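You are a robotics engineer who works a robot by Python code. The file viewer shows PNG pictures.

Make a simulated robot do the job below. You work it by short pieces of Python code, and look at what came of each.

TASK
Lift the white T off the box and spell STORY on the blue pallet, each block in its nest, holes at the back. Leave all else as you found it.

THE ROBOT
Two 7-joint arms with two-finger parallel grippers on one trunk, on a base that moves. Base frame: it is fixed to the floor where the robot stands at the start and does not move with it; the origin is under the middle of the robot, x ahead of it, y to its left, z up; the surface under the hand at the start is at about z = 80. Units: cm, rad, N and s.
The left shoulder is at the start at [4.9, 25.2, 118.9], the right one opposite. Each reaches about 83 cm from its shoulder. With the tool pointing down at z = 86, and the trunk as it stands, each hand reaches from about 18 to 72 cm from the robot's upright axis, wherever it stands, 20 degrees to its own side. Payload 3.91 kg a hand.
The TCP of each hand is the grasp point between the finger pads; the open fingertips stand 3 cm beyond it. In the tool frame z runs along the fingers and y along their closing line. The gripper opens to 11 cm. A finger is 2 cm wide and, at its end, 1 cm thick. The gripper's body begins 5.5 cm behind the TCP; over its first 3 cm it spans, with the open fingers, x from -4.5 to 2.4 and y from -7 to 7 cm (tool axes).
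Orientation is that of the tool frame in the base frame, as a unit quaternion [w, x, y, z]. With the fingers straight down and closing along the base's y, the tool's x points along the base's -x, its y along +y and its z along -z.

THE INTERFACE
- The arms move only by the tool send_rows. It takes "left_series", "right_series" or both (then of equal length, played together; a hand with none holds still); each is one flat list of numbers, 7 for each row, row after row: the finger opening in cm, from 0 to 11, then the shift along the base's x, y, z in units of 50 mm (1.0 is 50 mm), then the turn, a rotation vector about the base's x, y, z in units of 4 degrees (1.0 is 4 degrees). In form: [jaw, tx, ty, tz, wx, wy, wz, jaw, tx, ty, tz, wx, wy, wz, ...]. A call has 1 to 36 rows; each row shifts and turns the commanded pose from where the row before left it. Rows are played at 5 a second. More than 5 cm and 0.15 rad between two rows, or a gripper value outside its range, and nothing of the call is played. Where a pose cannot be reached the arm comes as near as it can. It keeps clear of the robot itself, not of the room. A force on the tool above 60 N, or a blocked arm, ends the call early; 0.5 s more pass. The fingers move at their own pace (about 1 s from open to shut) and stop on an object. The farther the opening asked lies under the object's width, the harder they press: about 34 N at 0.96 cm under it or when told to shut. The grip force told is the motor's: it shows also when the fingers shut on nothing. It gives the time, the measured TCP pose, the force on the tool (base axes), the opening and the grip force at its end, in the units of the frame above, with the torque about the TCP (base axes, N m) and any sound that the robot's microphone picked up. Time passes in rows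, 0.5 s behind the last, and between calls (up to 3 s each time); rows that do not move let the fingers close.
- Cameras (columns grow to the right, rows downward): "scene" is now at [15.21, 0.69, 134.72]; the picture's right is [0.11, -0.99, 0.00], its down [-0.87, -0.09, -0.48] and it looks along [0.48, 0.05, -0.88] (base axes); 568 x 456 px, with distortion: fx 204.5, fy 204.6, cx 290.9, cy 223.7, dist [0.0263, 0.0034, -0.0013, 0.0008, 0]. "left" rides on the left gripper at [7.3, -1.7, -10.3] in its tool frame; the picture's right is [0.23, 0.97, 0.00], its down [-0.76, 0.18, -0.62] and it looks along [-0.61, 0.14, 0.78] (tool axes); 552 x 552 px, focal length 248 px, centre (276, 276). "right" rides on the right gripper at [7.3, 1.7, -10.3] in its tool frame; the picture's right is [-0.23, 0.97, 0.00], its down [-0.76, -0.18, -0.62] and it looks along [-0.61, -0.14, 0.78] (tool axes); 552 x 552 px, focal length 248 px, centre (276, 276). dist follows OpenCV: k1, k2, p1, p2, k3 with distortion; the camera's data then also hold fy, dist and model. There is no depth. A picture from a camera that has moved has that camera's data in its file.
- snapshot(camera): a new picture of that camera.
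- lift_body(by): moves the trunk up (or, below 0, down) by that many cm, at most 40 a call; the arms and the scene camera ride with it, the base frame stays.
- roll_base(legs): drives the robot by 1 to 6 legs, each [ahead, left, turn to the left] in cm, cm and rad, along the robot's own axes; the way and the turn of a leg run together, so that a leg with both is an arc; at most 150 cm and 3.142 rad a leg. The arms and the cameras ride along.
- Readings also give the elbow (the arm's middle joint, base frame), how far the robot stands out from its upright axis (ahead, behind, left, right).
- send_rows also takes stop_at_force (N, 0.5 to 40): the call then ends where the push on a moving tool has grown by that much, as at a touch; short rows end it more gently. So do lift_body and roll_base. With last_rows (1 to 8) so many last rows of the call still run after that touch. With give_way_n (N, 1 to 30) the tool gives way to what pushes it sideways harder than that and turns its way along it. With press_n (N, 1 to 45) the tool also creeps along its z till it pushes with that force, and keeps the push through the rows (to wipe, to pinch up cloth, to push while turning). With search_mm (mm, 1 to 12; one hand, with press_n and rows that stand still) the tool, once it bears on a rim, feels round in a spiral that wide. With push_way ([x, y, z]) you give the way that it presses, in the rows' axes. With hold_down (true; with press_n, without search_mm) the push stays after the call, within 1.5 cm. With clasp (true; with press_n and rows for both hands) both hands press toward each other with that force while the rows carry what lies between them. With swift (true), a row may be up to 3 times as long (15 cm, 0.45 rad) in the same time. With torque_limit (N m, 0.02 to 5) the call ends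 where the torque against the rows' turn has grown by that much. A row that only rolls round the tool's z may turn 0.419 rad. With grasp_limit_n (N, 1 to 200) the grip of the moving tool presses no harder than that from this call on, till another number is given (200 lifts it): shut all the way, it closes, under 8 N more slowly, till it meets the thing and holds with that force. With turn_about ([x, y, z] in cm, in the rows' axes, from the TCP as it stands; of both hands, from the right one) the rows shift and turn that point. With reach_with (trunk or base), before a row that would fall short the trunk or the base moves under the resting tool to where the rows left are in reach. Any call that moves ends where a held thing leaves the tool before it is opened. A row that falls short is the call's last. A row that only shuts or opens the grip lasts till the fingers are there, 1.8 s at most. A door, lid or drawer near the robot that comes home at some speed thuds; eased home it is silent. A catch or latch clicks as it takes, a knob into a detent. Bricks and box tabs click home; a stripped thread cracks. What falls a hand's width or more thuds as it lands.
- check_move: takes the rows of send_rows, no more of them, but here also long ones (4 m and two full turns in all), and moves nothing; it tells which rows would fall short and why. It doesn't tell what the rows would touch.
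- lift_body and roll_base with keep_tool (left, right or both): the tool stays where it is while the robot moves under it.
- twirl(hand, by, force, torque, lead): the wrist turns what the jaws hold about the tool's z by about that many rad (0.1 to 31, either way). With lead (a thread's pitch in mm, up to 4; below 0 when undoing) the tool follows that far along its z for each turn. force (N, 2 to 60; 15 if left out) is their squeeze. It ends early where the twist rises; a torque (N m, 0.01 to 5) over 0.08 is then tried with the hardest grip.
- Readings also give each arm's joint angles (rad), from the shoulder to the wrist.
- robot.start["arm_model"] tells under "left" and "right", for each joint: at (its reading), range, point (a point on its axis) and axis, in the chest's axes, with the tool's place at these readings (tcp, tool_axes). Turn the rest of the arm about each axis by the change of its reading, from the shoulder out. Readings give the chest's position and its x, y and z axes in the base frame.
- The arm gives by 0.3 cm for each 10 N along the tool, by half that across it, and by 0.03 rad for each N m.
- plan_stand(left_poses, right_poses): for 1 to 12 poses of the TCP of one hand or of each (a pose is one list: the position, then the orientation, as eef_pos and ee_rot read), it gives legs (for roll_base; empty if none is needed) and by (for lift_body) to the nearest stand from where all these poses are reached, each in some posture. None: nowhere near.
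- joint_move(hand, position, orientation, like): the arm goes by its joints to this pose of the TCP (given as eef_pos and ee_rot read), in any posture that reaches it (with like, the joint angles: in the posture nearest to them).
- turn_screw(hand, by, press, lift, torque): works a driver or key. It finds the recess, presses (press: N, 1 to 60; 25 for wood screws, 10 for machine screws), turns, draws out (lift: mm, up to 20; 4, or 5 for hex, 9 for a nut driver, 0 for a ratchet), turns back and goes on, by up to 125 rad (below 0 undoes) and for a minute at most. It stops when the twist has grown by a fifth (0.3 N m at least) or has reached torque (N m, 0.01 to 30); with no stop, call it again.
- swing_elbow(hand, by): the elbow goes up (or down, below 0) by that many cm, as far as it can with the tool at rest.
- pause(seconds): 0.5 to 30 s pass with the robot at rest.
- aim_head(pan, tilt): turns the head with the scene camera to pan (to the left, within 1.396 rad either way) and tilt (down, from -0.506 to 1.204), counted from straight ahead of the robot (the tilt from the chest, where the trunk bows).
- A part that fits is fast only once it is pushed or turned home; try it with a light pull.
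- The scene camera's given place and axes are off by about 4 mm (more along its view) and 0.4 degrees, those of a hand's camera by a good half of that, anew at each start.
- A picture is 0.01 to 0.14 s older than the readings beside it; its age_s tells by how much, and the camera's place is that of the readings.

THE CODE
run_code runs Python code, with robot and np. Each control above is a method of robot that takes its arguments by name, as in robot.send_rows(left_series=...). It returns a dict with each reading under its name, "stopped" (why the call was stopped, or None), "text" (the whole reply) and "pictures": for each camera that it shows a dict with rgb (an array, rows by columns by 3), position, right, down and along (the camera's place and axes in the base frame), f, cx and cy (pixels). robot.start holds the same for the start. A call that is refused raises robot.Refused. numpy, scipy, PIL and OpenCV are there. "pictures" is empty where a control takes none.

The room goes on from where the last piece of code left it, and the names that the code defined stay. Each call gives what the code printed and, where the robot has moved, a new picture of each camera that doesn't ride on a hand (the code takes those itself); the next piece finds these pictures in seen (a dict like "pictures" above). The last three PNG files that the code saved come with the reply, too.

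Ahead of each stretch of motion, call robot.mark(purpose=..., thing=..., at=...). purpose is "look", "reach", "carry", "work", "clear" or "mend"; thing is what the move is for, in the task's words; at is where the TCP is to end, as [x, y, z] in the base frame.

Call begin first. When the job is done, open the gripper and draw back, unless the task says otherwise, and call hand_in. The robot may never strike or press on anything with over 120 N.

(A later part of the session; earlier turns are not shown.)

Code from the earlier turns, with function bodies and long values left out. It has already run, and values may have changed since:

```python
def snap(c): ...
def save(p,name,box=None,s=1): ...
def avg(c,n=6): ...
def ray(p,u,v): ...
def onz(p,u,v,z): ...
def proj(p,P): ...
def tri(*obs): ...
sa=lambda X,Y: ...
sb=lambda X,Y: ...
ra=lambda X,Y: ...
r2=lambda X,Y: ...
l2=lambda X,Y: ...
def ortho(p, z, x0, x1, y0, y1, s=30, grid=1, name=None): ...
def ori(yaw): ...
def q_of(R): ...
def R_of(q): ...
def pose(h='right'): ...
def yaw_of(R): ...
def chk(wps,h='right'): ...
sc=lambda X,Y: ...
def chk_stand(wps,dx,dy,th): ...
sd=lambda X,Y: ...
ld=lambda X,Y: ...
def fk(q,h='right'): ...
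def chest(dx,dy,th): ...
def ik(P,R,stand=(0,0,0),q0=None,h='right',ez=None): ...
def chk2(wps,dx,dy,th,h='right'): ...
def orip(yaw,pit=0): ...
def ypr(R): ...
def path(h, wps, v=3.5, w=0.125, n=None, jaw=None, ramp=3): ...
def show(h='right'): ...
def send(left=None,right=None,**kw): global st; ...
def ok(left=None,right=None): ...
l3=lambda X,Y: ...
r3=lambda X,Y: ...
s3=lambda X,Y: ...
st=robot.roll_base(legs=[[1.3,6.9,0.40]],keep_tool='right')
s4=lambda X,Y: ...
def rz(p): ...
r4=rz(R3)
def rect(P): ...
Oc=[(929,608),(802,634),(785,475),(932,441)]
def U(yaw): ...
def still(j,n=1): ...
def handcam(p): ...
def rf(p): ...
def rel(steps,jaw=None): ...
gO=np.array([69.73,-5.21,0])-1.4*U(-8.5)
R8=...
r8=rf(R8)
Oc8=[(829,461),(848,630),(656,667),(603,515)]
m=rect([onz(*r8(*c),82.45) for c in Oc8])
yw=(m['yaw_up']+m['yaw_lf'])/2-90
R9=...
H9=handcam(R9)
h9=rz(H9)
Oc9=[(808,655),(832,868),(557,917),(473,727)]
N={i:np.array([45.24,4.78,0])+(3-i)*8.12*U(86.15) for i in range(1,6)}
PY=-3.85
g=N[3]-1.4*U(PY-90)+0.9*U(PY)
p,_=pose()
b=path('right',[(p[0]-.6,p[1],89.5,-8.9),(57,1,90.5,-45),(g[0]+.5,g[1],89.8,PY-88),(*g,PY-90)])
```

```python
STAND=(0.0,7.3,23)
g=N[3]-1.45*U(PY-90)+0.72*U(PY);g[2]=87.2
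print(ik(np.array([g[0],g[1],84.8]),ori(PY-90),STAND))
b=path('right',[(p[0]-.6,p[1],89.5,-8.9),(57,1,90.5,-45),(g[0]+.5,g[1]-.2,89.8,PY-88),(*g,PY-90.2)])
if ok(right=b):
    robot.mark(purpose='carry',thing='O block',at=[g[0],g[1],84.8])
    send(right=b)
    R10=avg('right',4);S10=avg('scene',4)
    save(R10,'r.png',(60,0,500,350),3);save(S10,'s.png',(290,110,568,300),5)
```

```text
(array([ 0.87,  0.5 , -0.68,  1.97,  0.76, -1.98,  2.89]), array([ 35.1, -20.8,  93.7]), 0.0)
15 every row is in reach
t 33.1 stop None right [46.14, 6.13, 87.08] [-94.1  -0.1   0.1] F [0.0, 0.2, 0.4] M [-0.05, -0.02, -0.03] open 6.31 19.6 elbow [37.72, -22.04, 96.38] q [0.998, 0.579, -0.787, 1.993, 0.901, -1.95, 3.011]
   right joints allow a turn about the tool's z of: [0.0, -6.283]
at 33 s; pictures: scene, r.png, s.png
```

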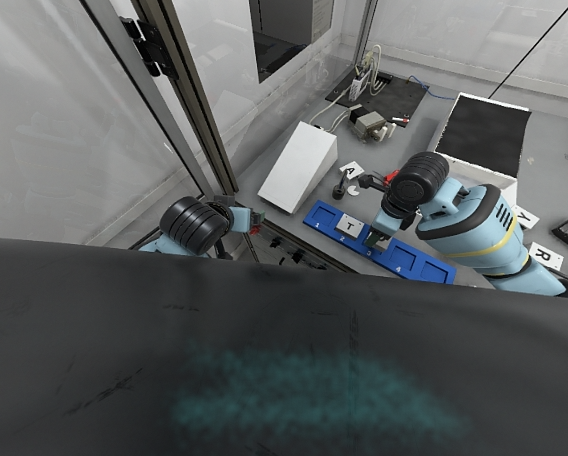

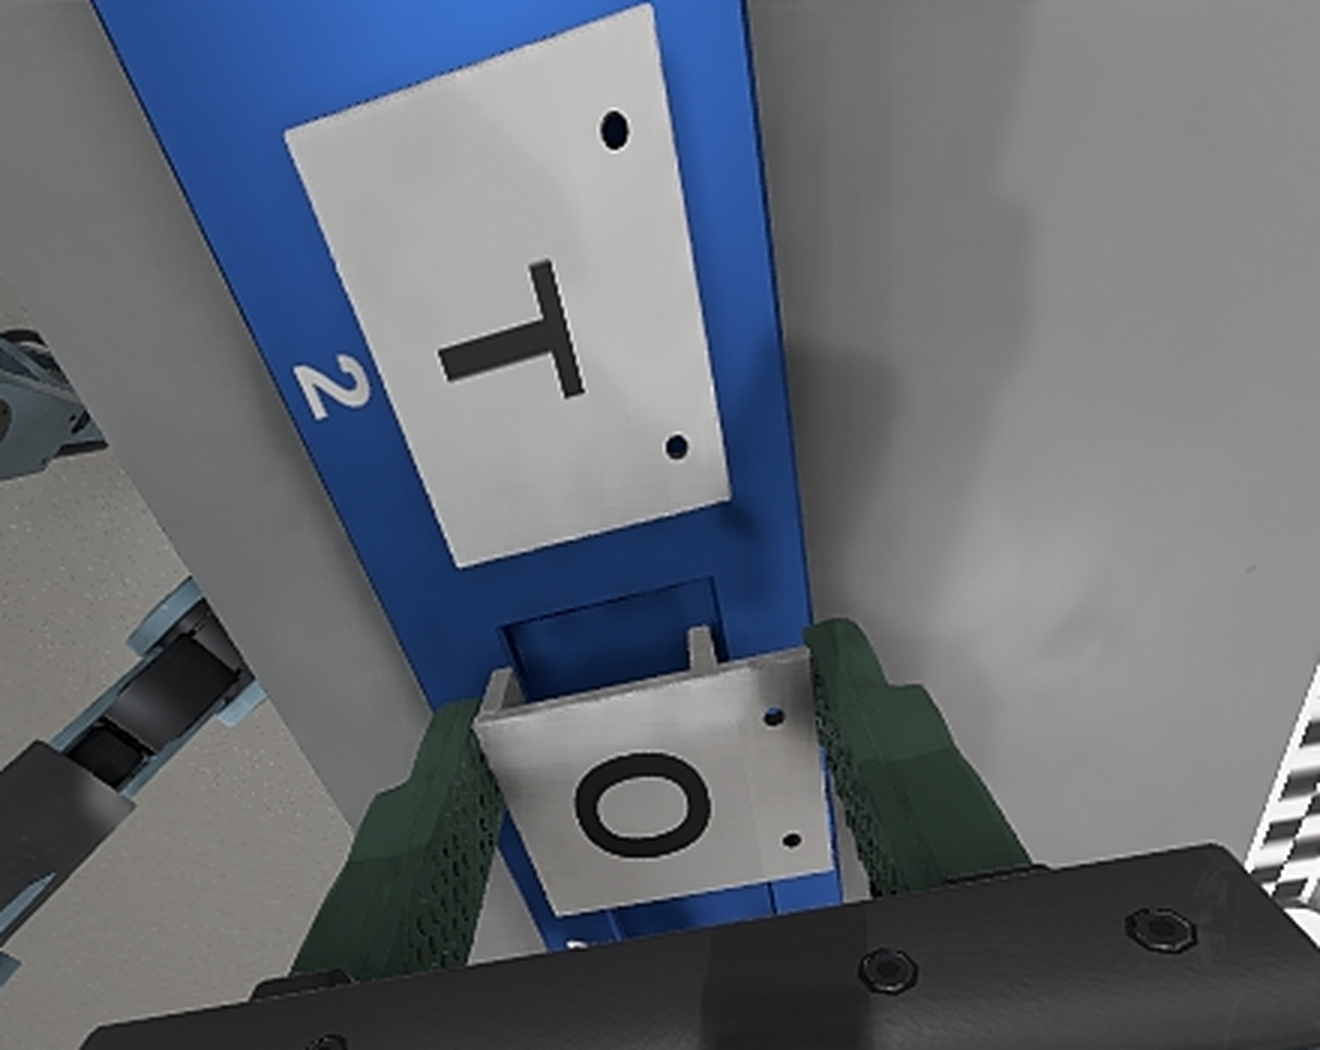

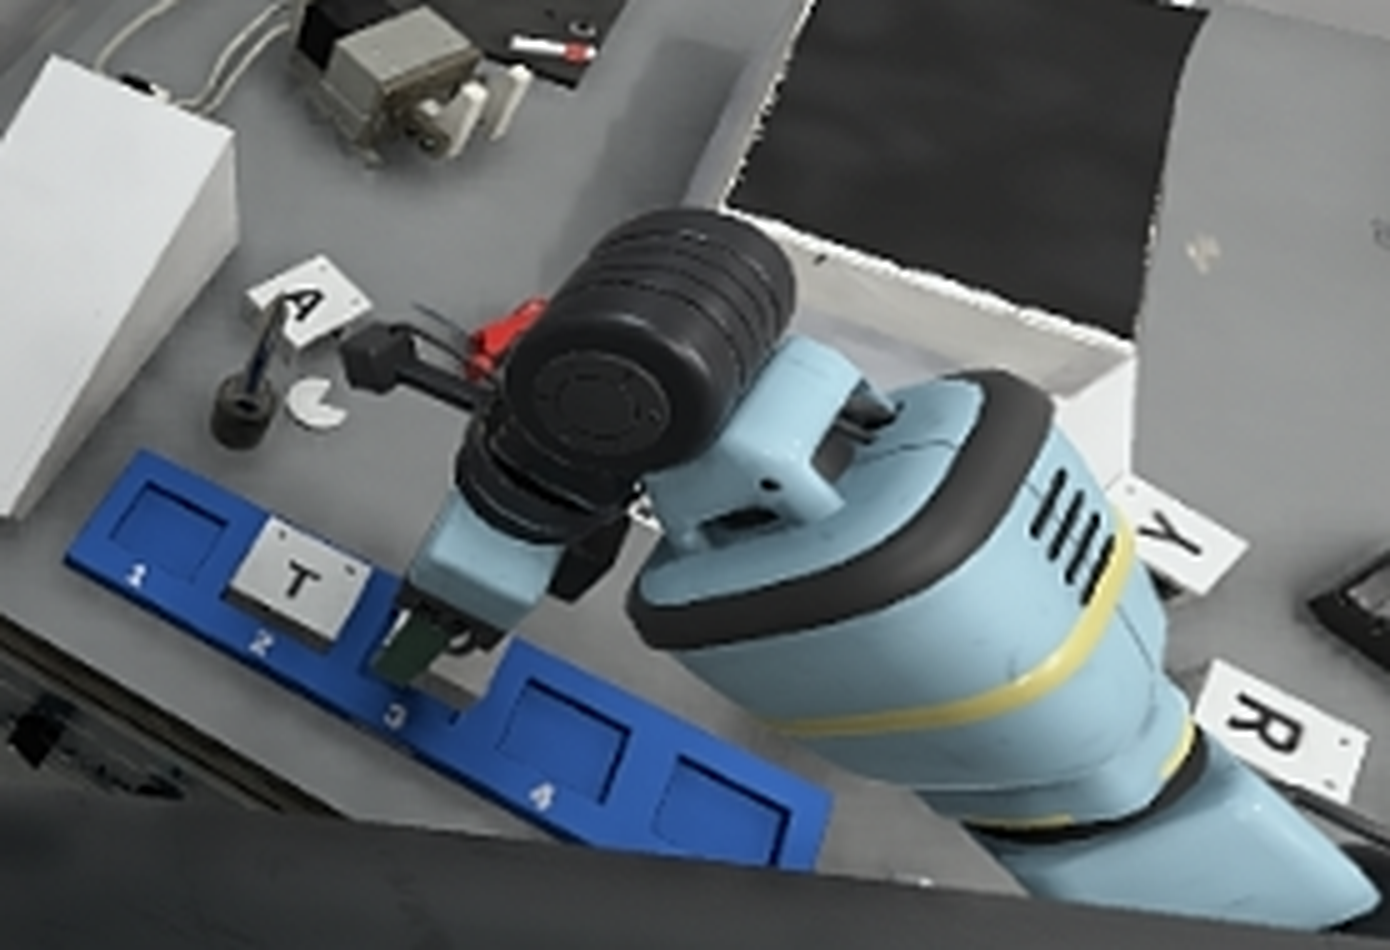

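```python
r10=rz(R10);zt=pose()[0][2]
for z in(81.2,81.35):
    a,b_=onz(*r10(498,627),z),onz(*r10(715,575),z);print(a.round(2),b_.round(2),((a+b_)/2).round(2),np.linalg.norm(a-b_),np.degrees(np.arctan2(*(b_-a)[1::-1])))
a,b_=onz(*r10(494,671),zt-4.15),onz(*r10(708,627),zt-4.15);print(a.round(2),b_.round(2),((a+b_)/2).round(2),np.linalg.norm(a-b_),np.degrees(np.arctan2(*(b_-a)[1::-1])))
print(rect([onz(*r10(*c),zt-1.7) for c in Oc9]))
print('T',rect([onz(*r10(*c),83.25) for c in [(651,2),(731,499),(458,569),(283,133)]]))
a,b_=onz(*r10(742,0),81.35),onz(*r10(812,610),81.35);print(np.degrees(np.arctan2(*(b_-a)[1::-1])))
save(R10,'r.png',(205,180,315,250),12)
```

```text
[43.02  7.64 81.2 ] [48.05  7.32 81.2 ] [45.54  7.48 81.2 ] 5.048211659477987 -3.6510192862535793
[43.07  7.69 81.35] [48.06  7.37 81.35] [45.56  7.53 81.35] 5.001526594809568 -3.651019286253581
[43.09  7.37 82.93] [47.69  6.96 82.93] [45.39  7.16 82.93] 4.61245909315312 -5.056774969772874
{'c': array([46.06,  4.67, 85.38]), 'L': np.float64(6.23), 'W': np.float64(5.11), 'yaw_up': np.float64(-3.8), 'yaw_lf': np.float64(-4.0)}
T {'c': array([46.29, 12.6 , 83.25]), 'L': np.float64(5.27), 'W': np.float64(6.24), 'yaw_up': np.float64(-3.6), 'yaw_lf': np.float64(-3.8)}
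-93.42274877050164
at 33 s; pictures: r.png
```

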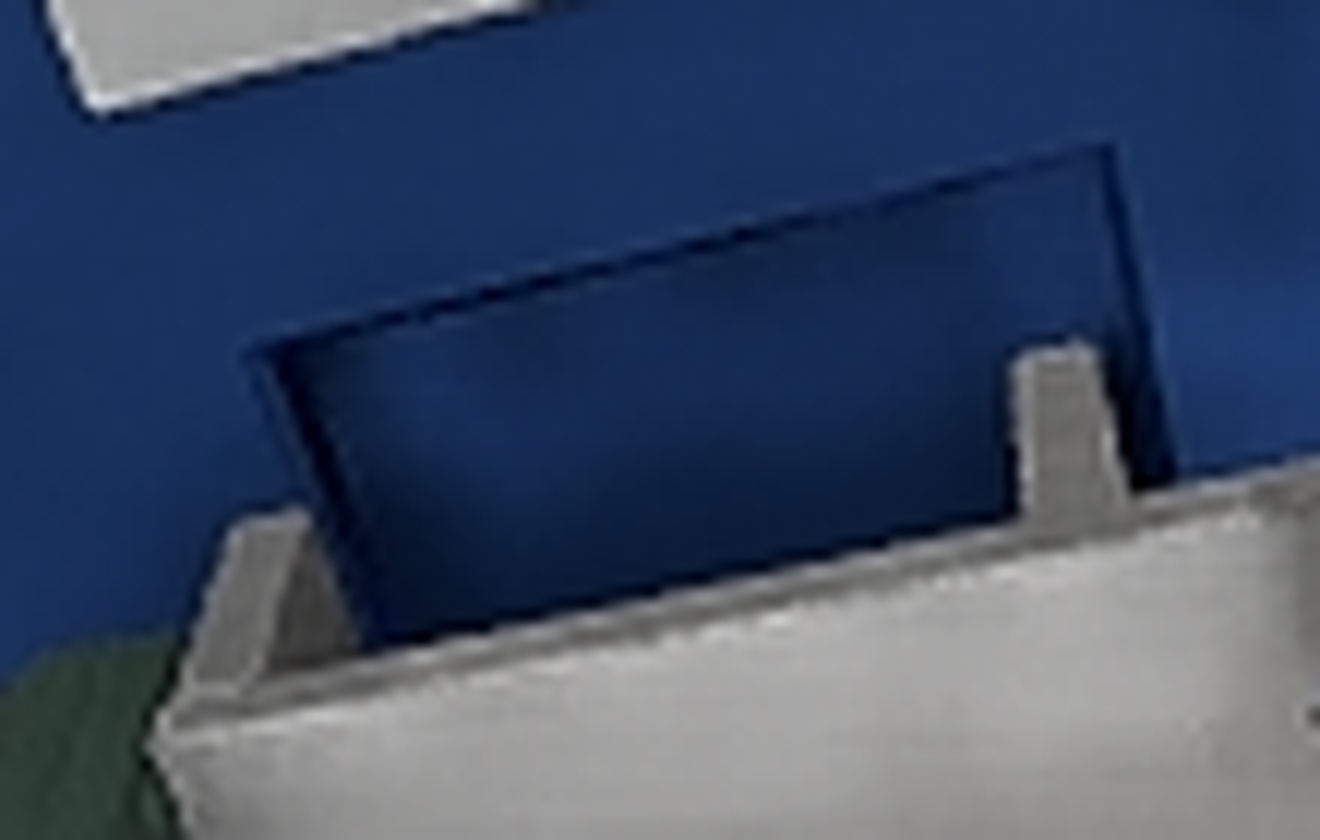

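```python
def lower(dx,dy,dyaw,dz):
    tail=[.3,.25,.2,.15,.15,.15];rest=dz+.35-sum(tail);n=max(2,int(np.ceil(rest/.6)))
    s=[[0,0,-rest/n,0] for _ in range(n)]+[[0,0,-t,0] for t in tail]
    for i in(0,1):s[i][0]=dx/2;s[i][1]=dy/2;s[i][3]=dyaw/2
    send(right=rel(s),stop_at_force=4)
robot.mark(purpose='carry',thing='O block',at=[46.24,6.2,84.85])
lower(.10,.08,.3,2.25)
R11=avg('right',4);S11=avg('scene',4)
save(R11,'r.png',(60,0,500,350),3);save(S11,'s.png',(290,150,490,300),6)
```

```text
t 34.7 stop stopped in row 6 (right hand): the force on the tool changed by as much as was asked; the commanded pose now lies on the row's line, as far along as the tool got right [46.14, 6.27, 85.61] [-94.1  -0.1   0.1] F [0.4, -0.5, -0.9] M [0.0, 0.0, -0.02] open 6.31 19.0 elbow [37.33, -21.96, 95.89] q [0.977, 0.578, -0.801, 1.97, 0.871, -1.915, 2.993]
   right joints allow a turn about the tool's z of: [0.0, -6.283]
   stopped in row 6 (right hand): the force on the tool changed by as much as was asked; the commanded pose now lies on the row's line, as far along as the tool got
at 35 s; pictures: scene, r.png, s.png
```

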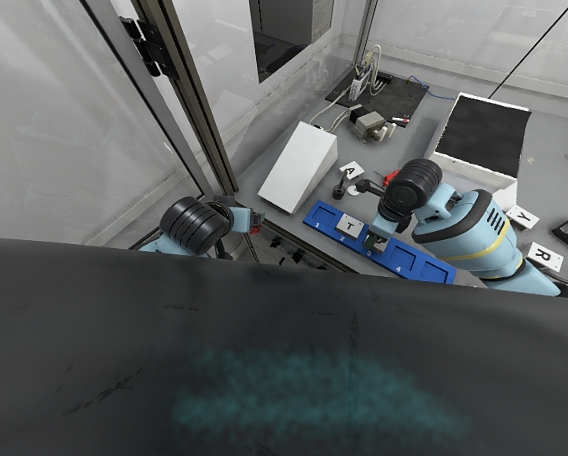

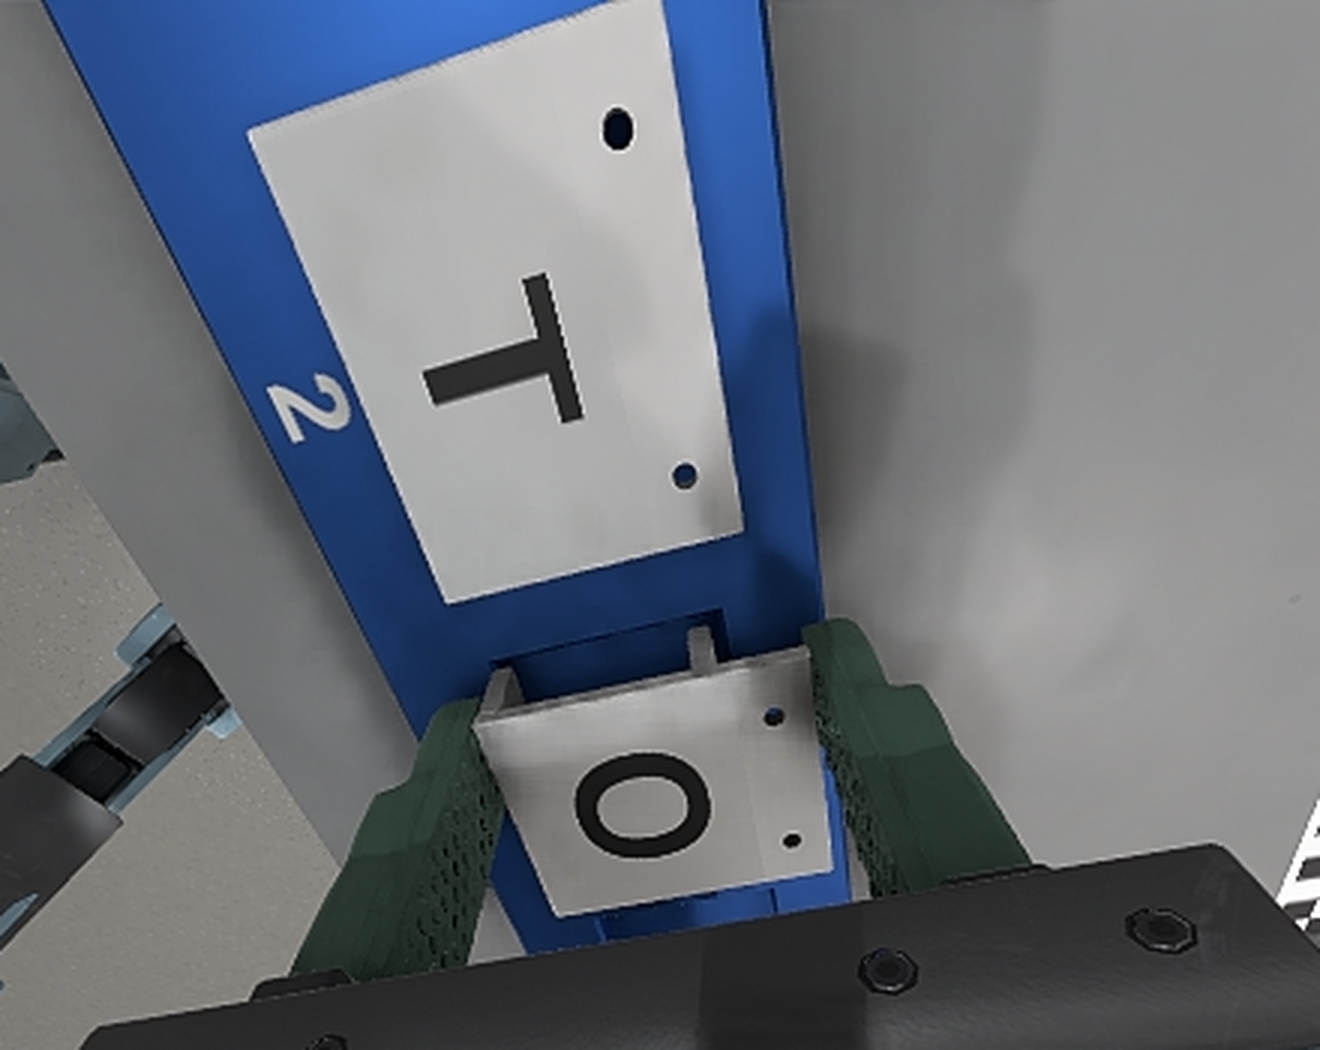

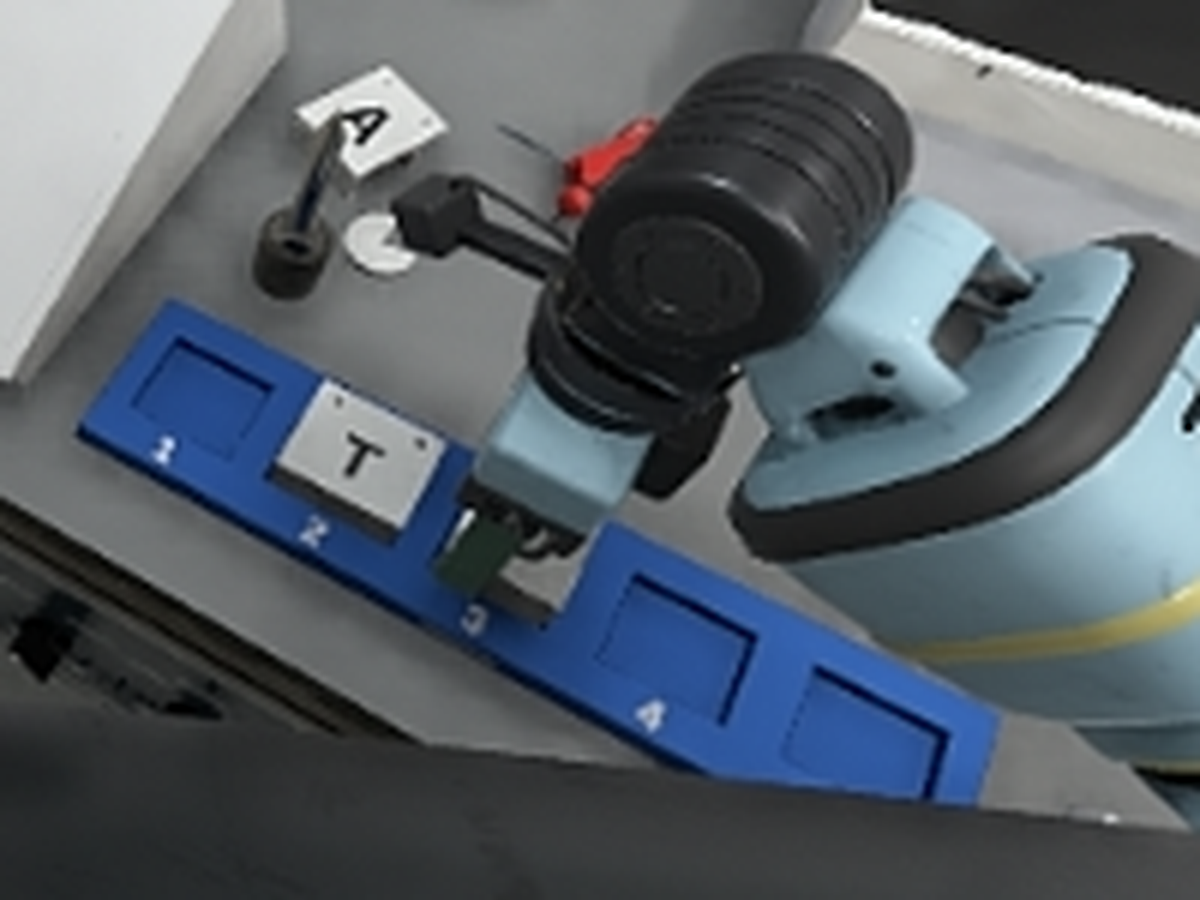

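```python
def gam(p,g=.55):
    q=dict(p);q['rgb']=(255*(p['rgb']/255.)**g).astype(np.uint8);return q
R11=avg('right',10)
save(gam(R11),'r.png',(205,185,315,255),12)
ortho(gam(R11),81.35,41.5,50,4,9,150,1,'o.png')
```

```text
at 35 s; pictures: r.png, o.png
```

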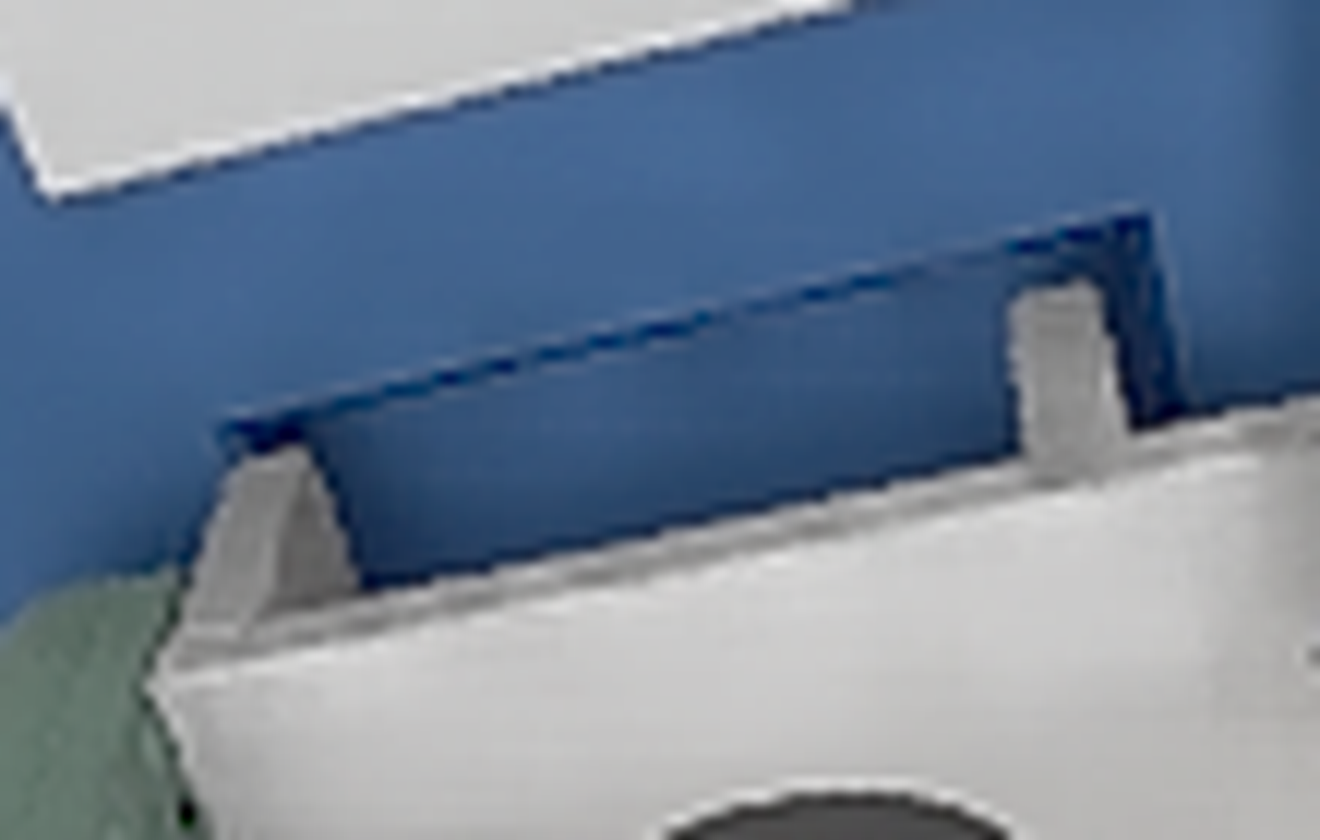

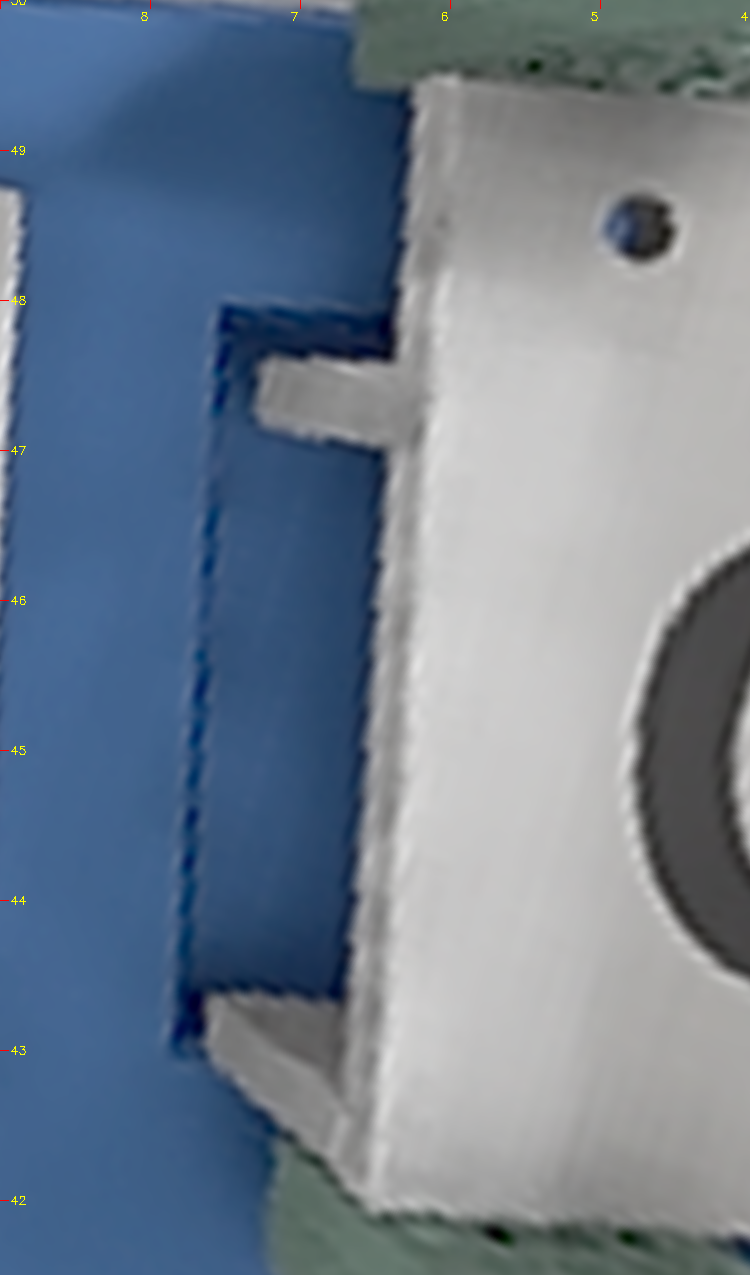

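```python
send(right=rel([(.15,0,0,.3),(0,0,-.2),(0,0,-.2),(0,0,-.2),(0,0,-.15),(0,0,-.15),(0,0,-.15)]),stop_at_force=6)
R11=avg('right',4);S11=avg('scene',4)
save(R11,'r.png',(60,0,500,350),3);ortho(gam(R11),81.35,41.5,50,4,9,100,1,'o.png')
```

```text
t 36.9 stop stopped in row 7 (right hand): the force on the tool changed by as much as was asked; the commanded pose now lies on the row's line, as far along as the tool got right [46.16, 6.34, 84.98] [-93.7   0.1   0.1] F [0.5, 0.4, 0.9] M [-0.03, 0.06, -0.02] open 6.31 18.5 elbow [37.41, -22.13, 96.13] q [0.969, 0.578, -0.806, 1.957, 0.86, -1.897, 2.976]
   right joints allow a turn about the tool's z of: [0.175, -6.283]
   stopped in row 7 (right hand): the force on the tool changed by as much as was asked; the commanded pose now lies on the row's line, as far along as the tool got
at 37 s; pictures: scene, r.png, o.png
```

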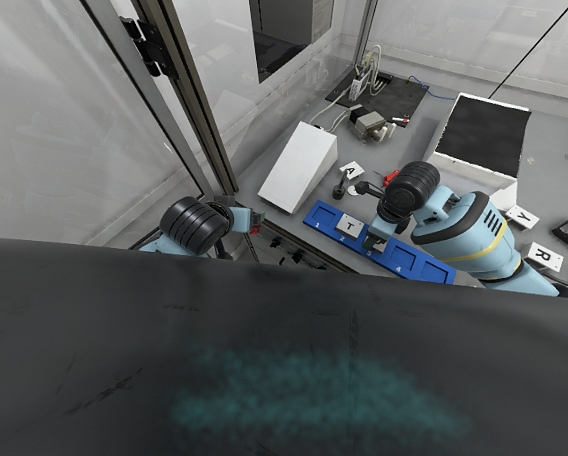

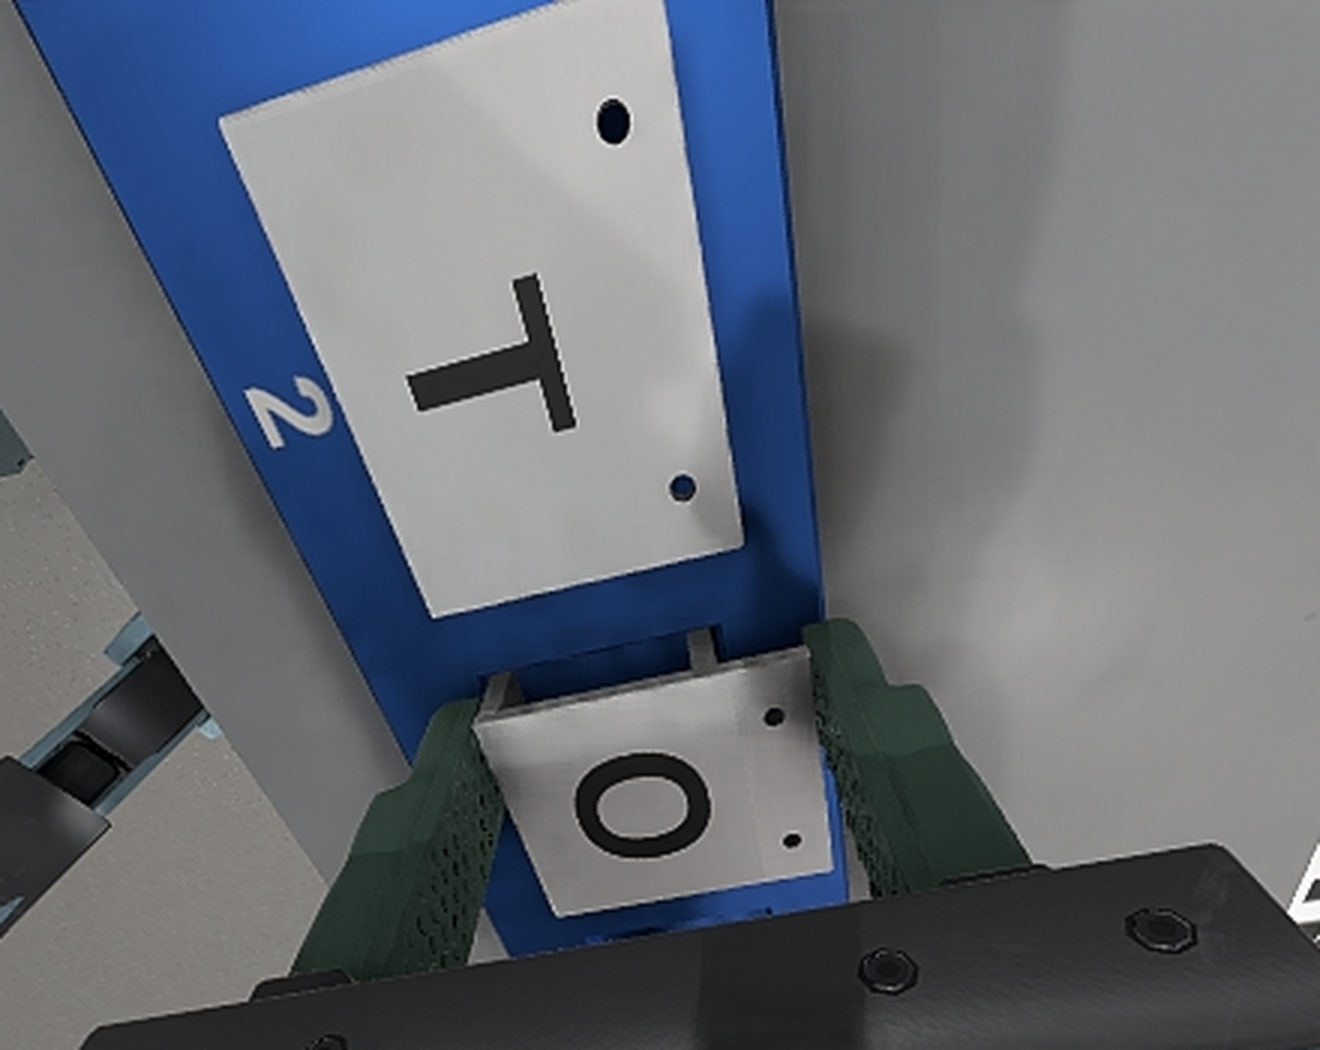

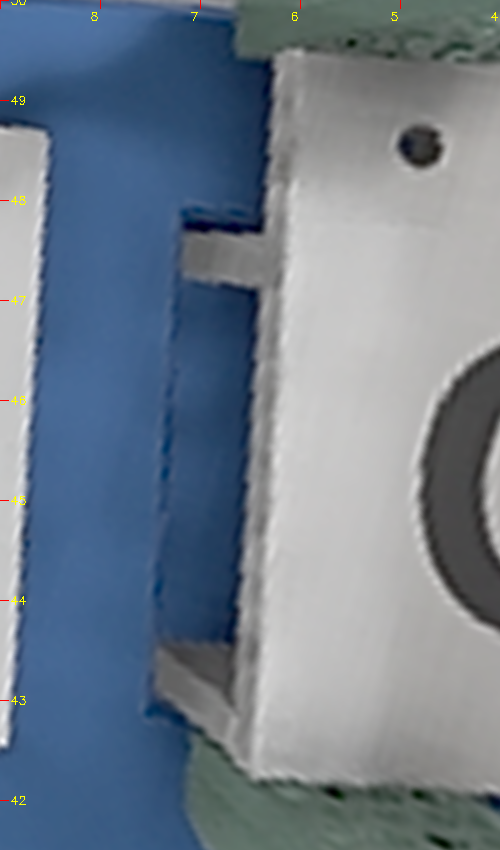

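```python
mR=rect([onz(*r3(*a),82.35) for a in [(389,277),(436,193),(529,278),(481,351)]]);print(mR)
mY=rect([onz(*r3(*a),82.35) for a in [(528,472),(478,512),(415,455),(466,409)]]);print(mY)
mS=rect([onz(*r3(*a),82.35) for a in [(331,111),(323,231),(191,177),(186,44)]]);print(mS)
print('tray',[onz(*r3(*a),82).round(1) for a in [(366,412),(238,260),(145,340),(283,469)]])
def release(thing,j):
    robot.mark(purpose='clear',thing=thing,at=pose()[0].tolist());send(right=still(j))
def myaw(m): return (m['yaw_up']+m['yaw_lf'])/2
release('O block',7.6)
p,_=pose();yw=myaw(mR);g=mR['c']+0.5*U(yw)
b=path('right',[(p[0],p[1],89.5,-93),(54,-14,91.5,-92),(g[0],g[1],89.3,yw)])
if ok(right=b):
    robot.mark(purpose='reach',thing='R block',at=[g[0],g[1],84.1])
    send(right=b)
    R12=avg('right',4)
    save(R12,'r.png',(60,0,500,350),3)
```

```text
{'c': array([ 62.29, -33.83,  82.35]), 'L': np.float64(6.3), 'W': np.float64(5.1), 'yaw_up': np.float64(-102.7), 'yaw_lf': np.float64(-101.7)}
{'c': array([ 73.12, -28.83,  82.35]), 'L': np.float64(6.3), 'W': np.float64(5.29), 'yaw_up': np.float64(66.9), 'yaw_lf': np.float64(67.9)}
{'c': array([ 61.29, -44.82,  82.35]), 'L': np.float64(6.49), 'W': np.float64(5.22), 'yaw_up': np.float64(96.1), 'yaw_lf': np.float64(95.9)}
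tray [array([ 72.9, -36.7,  82. ]), array([ 67.2, -45.4,  82. ]), array([ 74.5, -50.1,  82. ]), array([ 80.1, -41.1,  82. ])]
t 37.6 stop None right [46.16, 6.33, 84.98] [-93.7   0.1  -0.1] F [0.1, -0.6, 0.0] M [0.02, -0.04, 0.02] open 7.65 0.1 elbow [37.41, -22.13, 96.13] q [0.969, 0.578, -0.806, 1.957, 0.86, -1.897, 2.976]
   right joints allow a turn about the tool's z of: [0.175, -6.283]
16 every row is in reach
t 41.3 stop None right [62.22, -34.17, 89.01] [-101.9   -0.4    0. ] F [-0.1, 0.9, 0.1] M [-0.02, 0.0, 0.02] open 7.65 0.1 elbow [32.07, -40.94, 109.84] q [0.691, 1.279, -0.312, 1.382, 1.304, -1.536, 2.086]
   right joints allow a turn about the tool's z of: [0.873, -5.061]
at 41 s; pictures: scene, r.png
```

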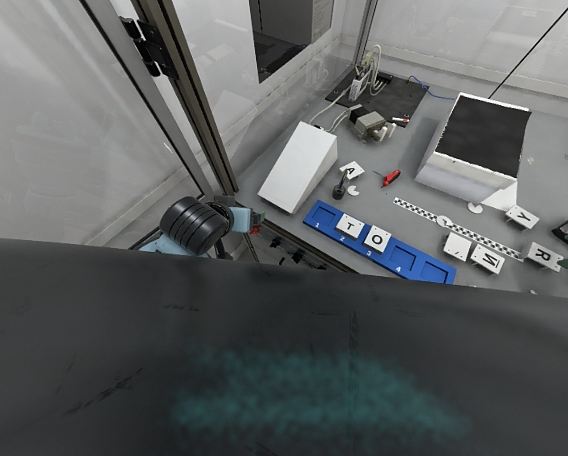

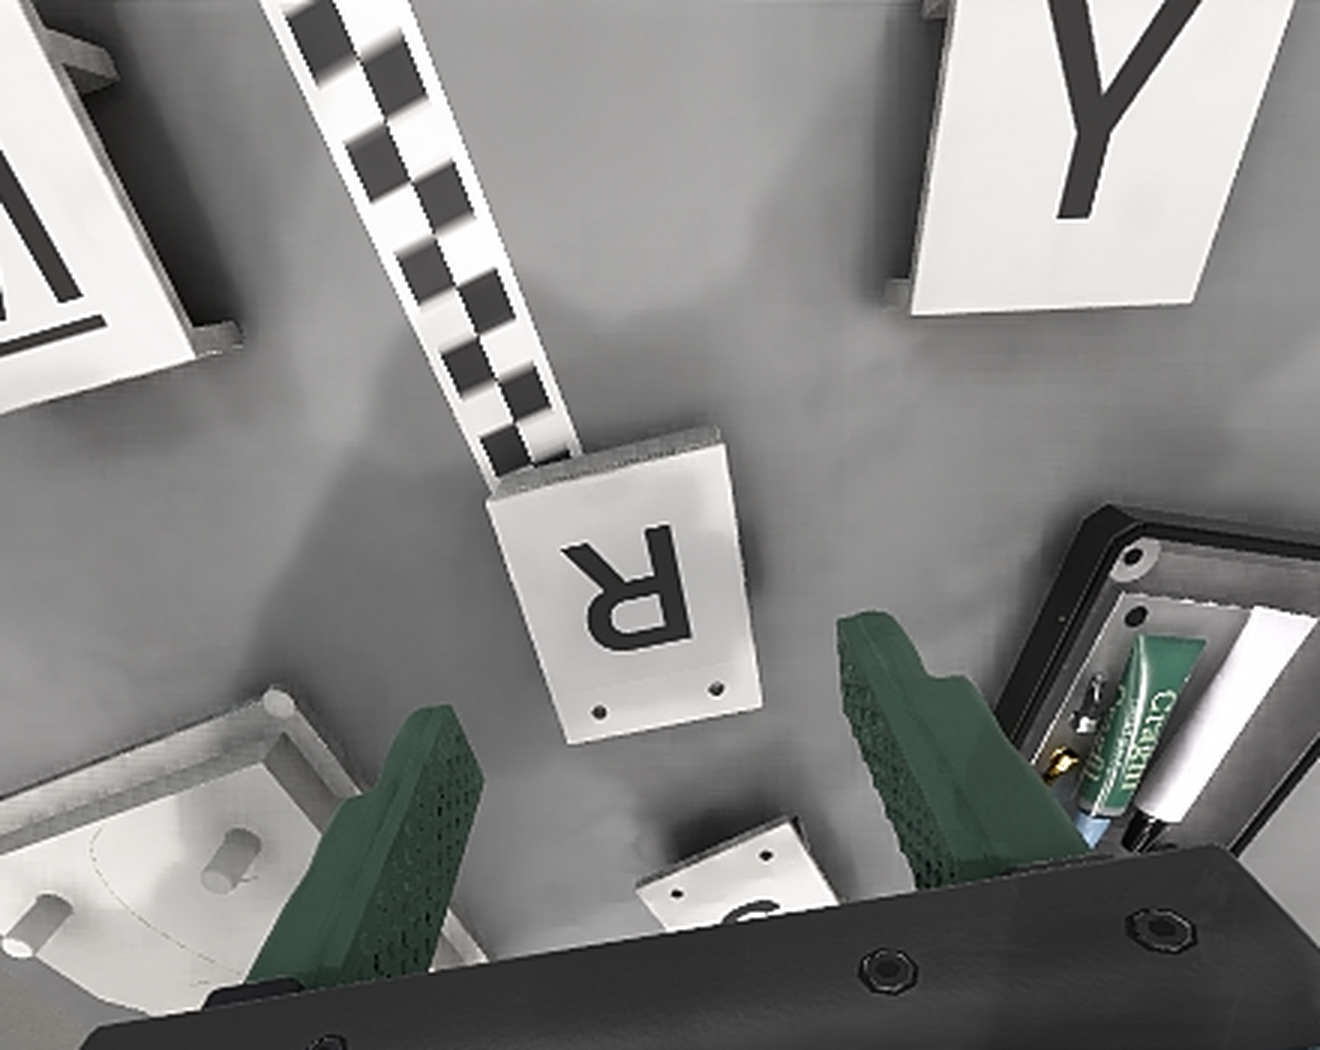

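```python
def grip(pic,corners,thing,ref):
    m=rect([onz(*rz(pic)(*c),82.35) for c in corners]);print(m)
    yw=myaw(m)-.2;g=m['c']+0.5*U(yw);g[2]=84.05
    b=path('right',[(g[0],g[1],87.3,yw),(*g,yw)],v=1.6)
    assert np.linalg.norm(m['c'][:2]-ref['c'][:2])<1 and ok(right=b)
    robot.mark(purpose='reach',thing=thing,at=g.round(2).tolist())
    send(right=b,stop_at_force=6)
    if not st['stopped']: send(right=still(0))
grip(R12,[(761,708),(569,744),(486,501),(723,444)],'R block',mR)
R13=avg('right',4);save(R13,'r.png',(60,0,500,350),3)
```

```text
{'c': array([ 62.27, -33.53,  82.35]), 'L': np.float64(6.29), 'W': np.float64(5.17), 'yaw_up': np.float64(-102.5), 'yaw_lf': np.float64(-102.8)}
6 every row is in reach
t 43.7 stop None right [62.42, -34.25, 84.22] [-102.9    0.     0.4] F [-0.2, -0.2, -0.4] M [-0.01, 0.01, -0.01] open 7.65 0.0 elbow [32.14, -39.57, 107.3] q [0.675, 1.206, -0.346, 1.316, 1.234, -1.461, 2.077]
   right joints allow a turn about the tool's z of: [2.094, -5.061]
t 44.9 stop None right [62.42, -34.22, 84.21] [-102.9    0.     0.4] F [0.3, 0.3, 0.2] M [0.01, -0.02, 0.03] open 5.23 18.0 elbow [32.17, -40.02, 107.46] q [0.675, 1.206, -0.346, 1.318, 1.234, -1.461, 2.079]
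   right joints allow a turn about the tool's z of: [2.094, -5.061]
at 45 s; pictures: scene, r.png
```

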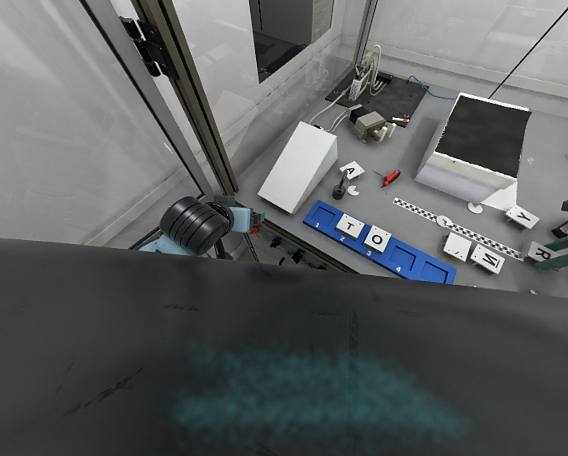

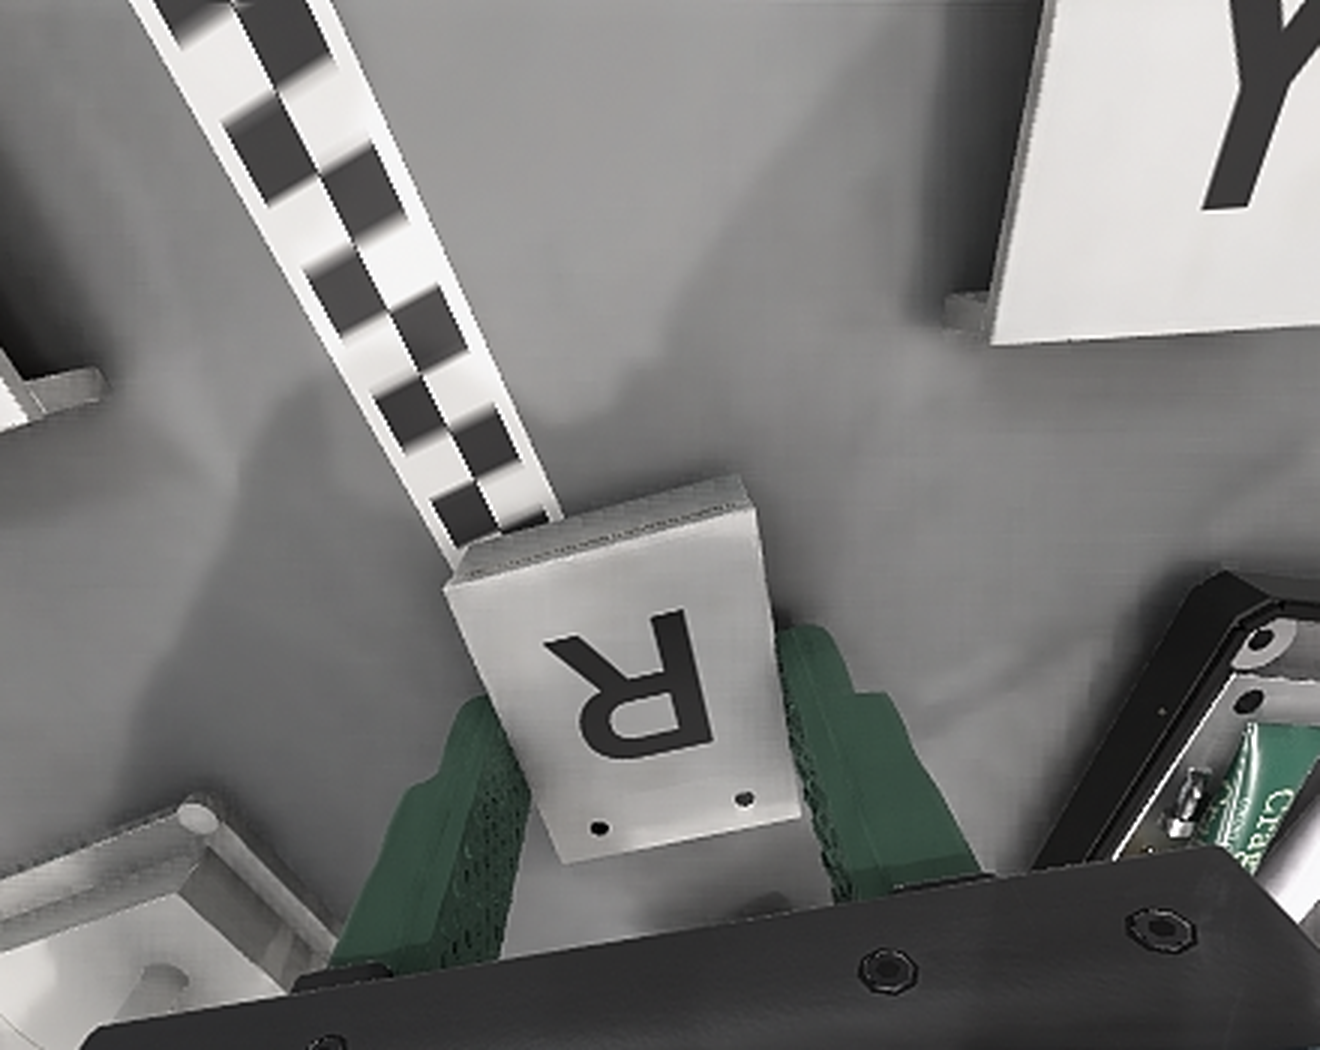

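```python
from scipy.optimize import brentq
NF={i:np.array([42.77,4.90,0])+(3-i)*8.125*U(86.15) for i in range(1,6)};NF[1]=np.array([43.82,20.92,0])
def inhand(pic,corners,feet):
    h=rz(handcam(pic))
    f=lambda z:(lambda m:m['L']+m['W']-11.54)(rect([onz(*h(*c),z) for c in corners]))
    z=brentq(f,-3,0,xtol=.005);m=rect([onz(*h(*c),z) for c in corners])
    ft=[onz(*h(*c),z-2.5) for c in feet];print(m,np.round(ft,2),[onz(*h(*c),z).round(2) for c in corners[2:]])
    return (ft[0]+ft[1])/2,myaw(m)
def place_pose(i,fc,dyaw):
    yw=PY-dyaw;g=NF[i]+.22*U(PY)-fc[0]*U(yw)-fc[1]*U(yw+90);g[2]=81.4-fc[2]+1.1;return g,yw
feetR=[(740,474),(471,543)]
fc,dy=inhand(R13,[(800,818),(564,864),(443,588),(755,508)],feetR)
g,yw=place_pose(4,fc,dy);print(g,yw)
p,R_=pose()
b=path('right',[(p[0],p[1],90.5,ypr(R_)[0]),(55,-17,91.5,-55),(g[0],g[1],91,yw),(*g,yw)])
if ok(right=b):
    robot.mark(purpose='carry',thing='R block',at=[g[0],g[1],g[2]-1.7])
    send(right=b)
    R14=avg('right',8)
    save(R14,'r.png',(60,0,500,350),3);save(gam(R14),'r2.png',(200,135,330,205),11)
```

```text
{'c': array([-0.57, -0.12, -1.98]), 'L': np.float64(6.33), 'W': np.float64(5.21), 'yaw_up': np.float64(0.9), 'yaw_lf': np.float64(1.0)} [[-3.69  2.46 -4.48]
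 [-3.65 -2.81 -4.48]] [array([-3.7 , -2.8 , -1.98]), array([-3.77,  2.46, -1.98])]
[46.11494468 -3.35172398 86.98233216] -4.8
17 every row is in reach
t 48.8 stop None right [45.94, -3.57, 87.15] [-4.9  0.1  0. ] F [0.0, 0.6, -0.4] M [0.0, -0.01, -0.01] open 5.23 17.6 elbow [36.3, -32.79, 102.23] q [0.944, 0.949, -0.803, 2.154, 1.068, -1.747, 1.429]
   right joints allow a turn about the tool's z of: [1.745, -4.538]
at 49 s; pictures: scene, r.png, r2.png
```

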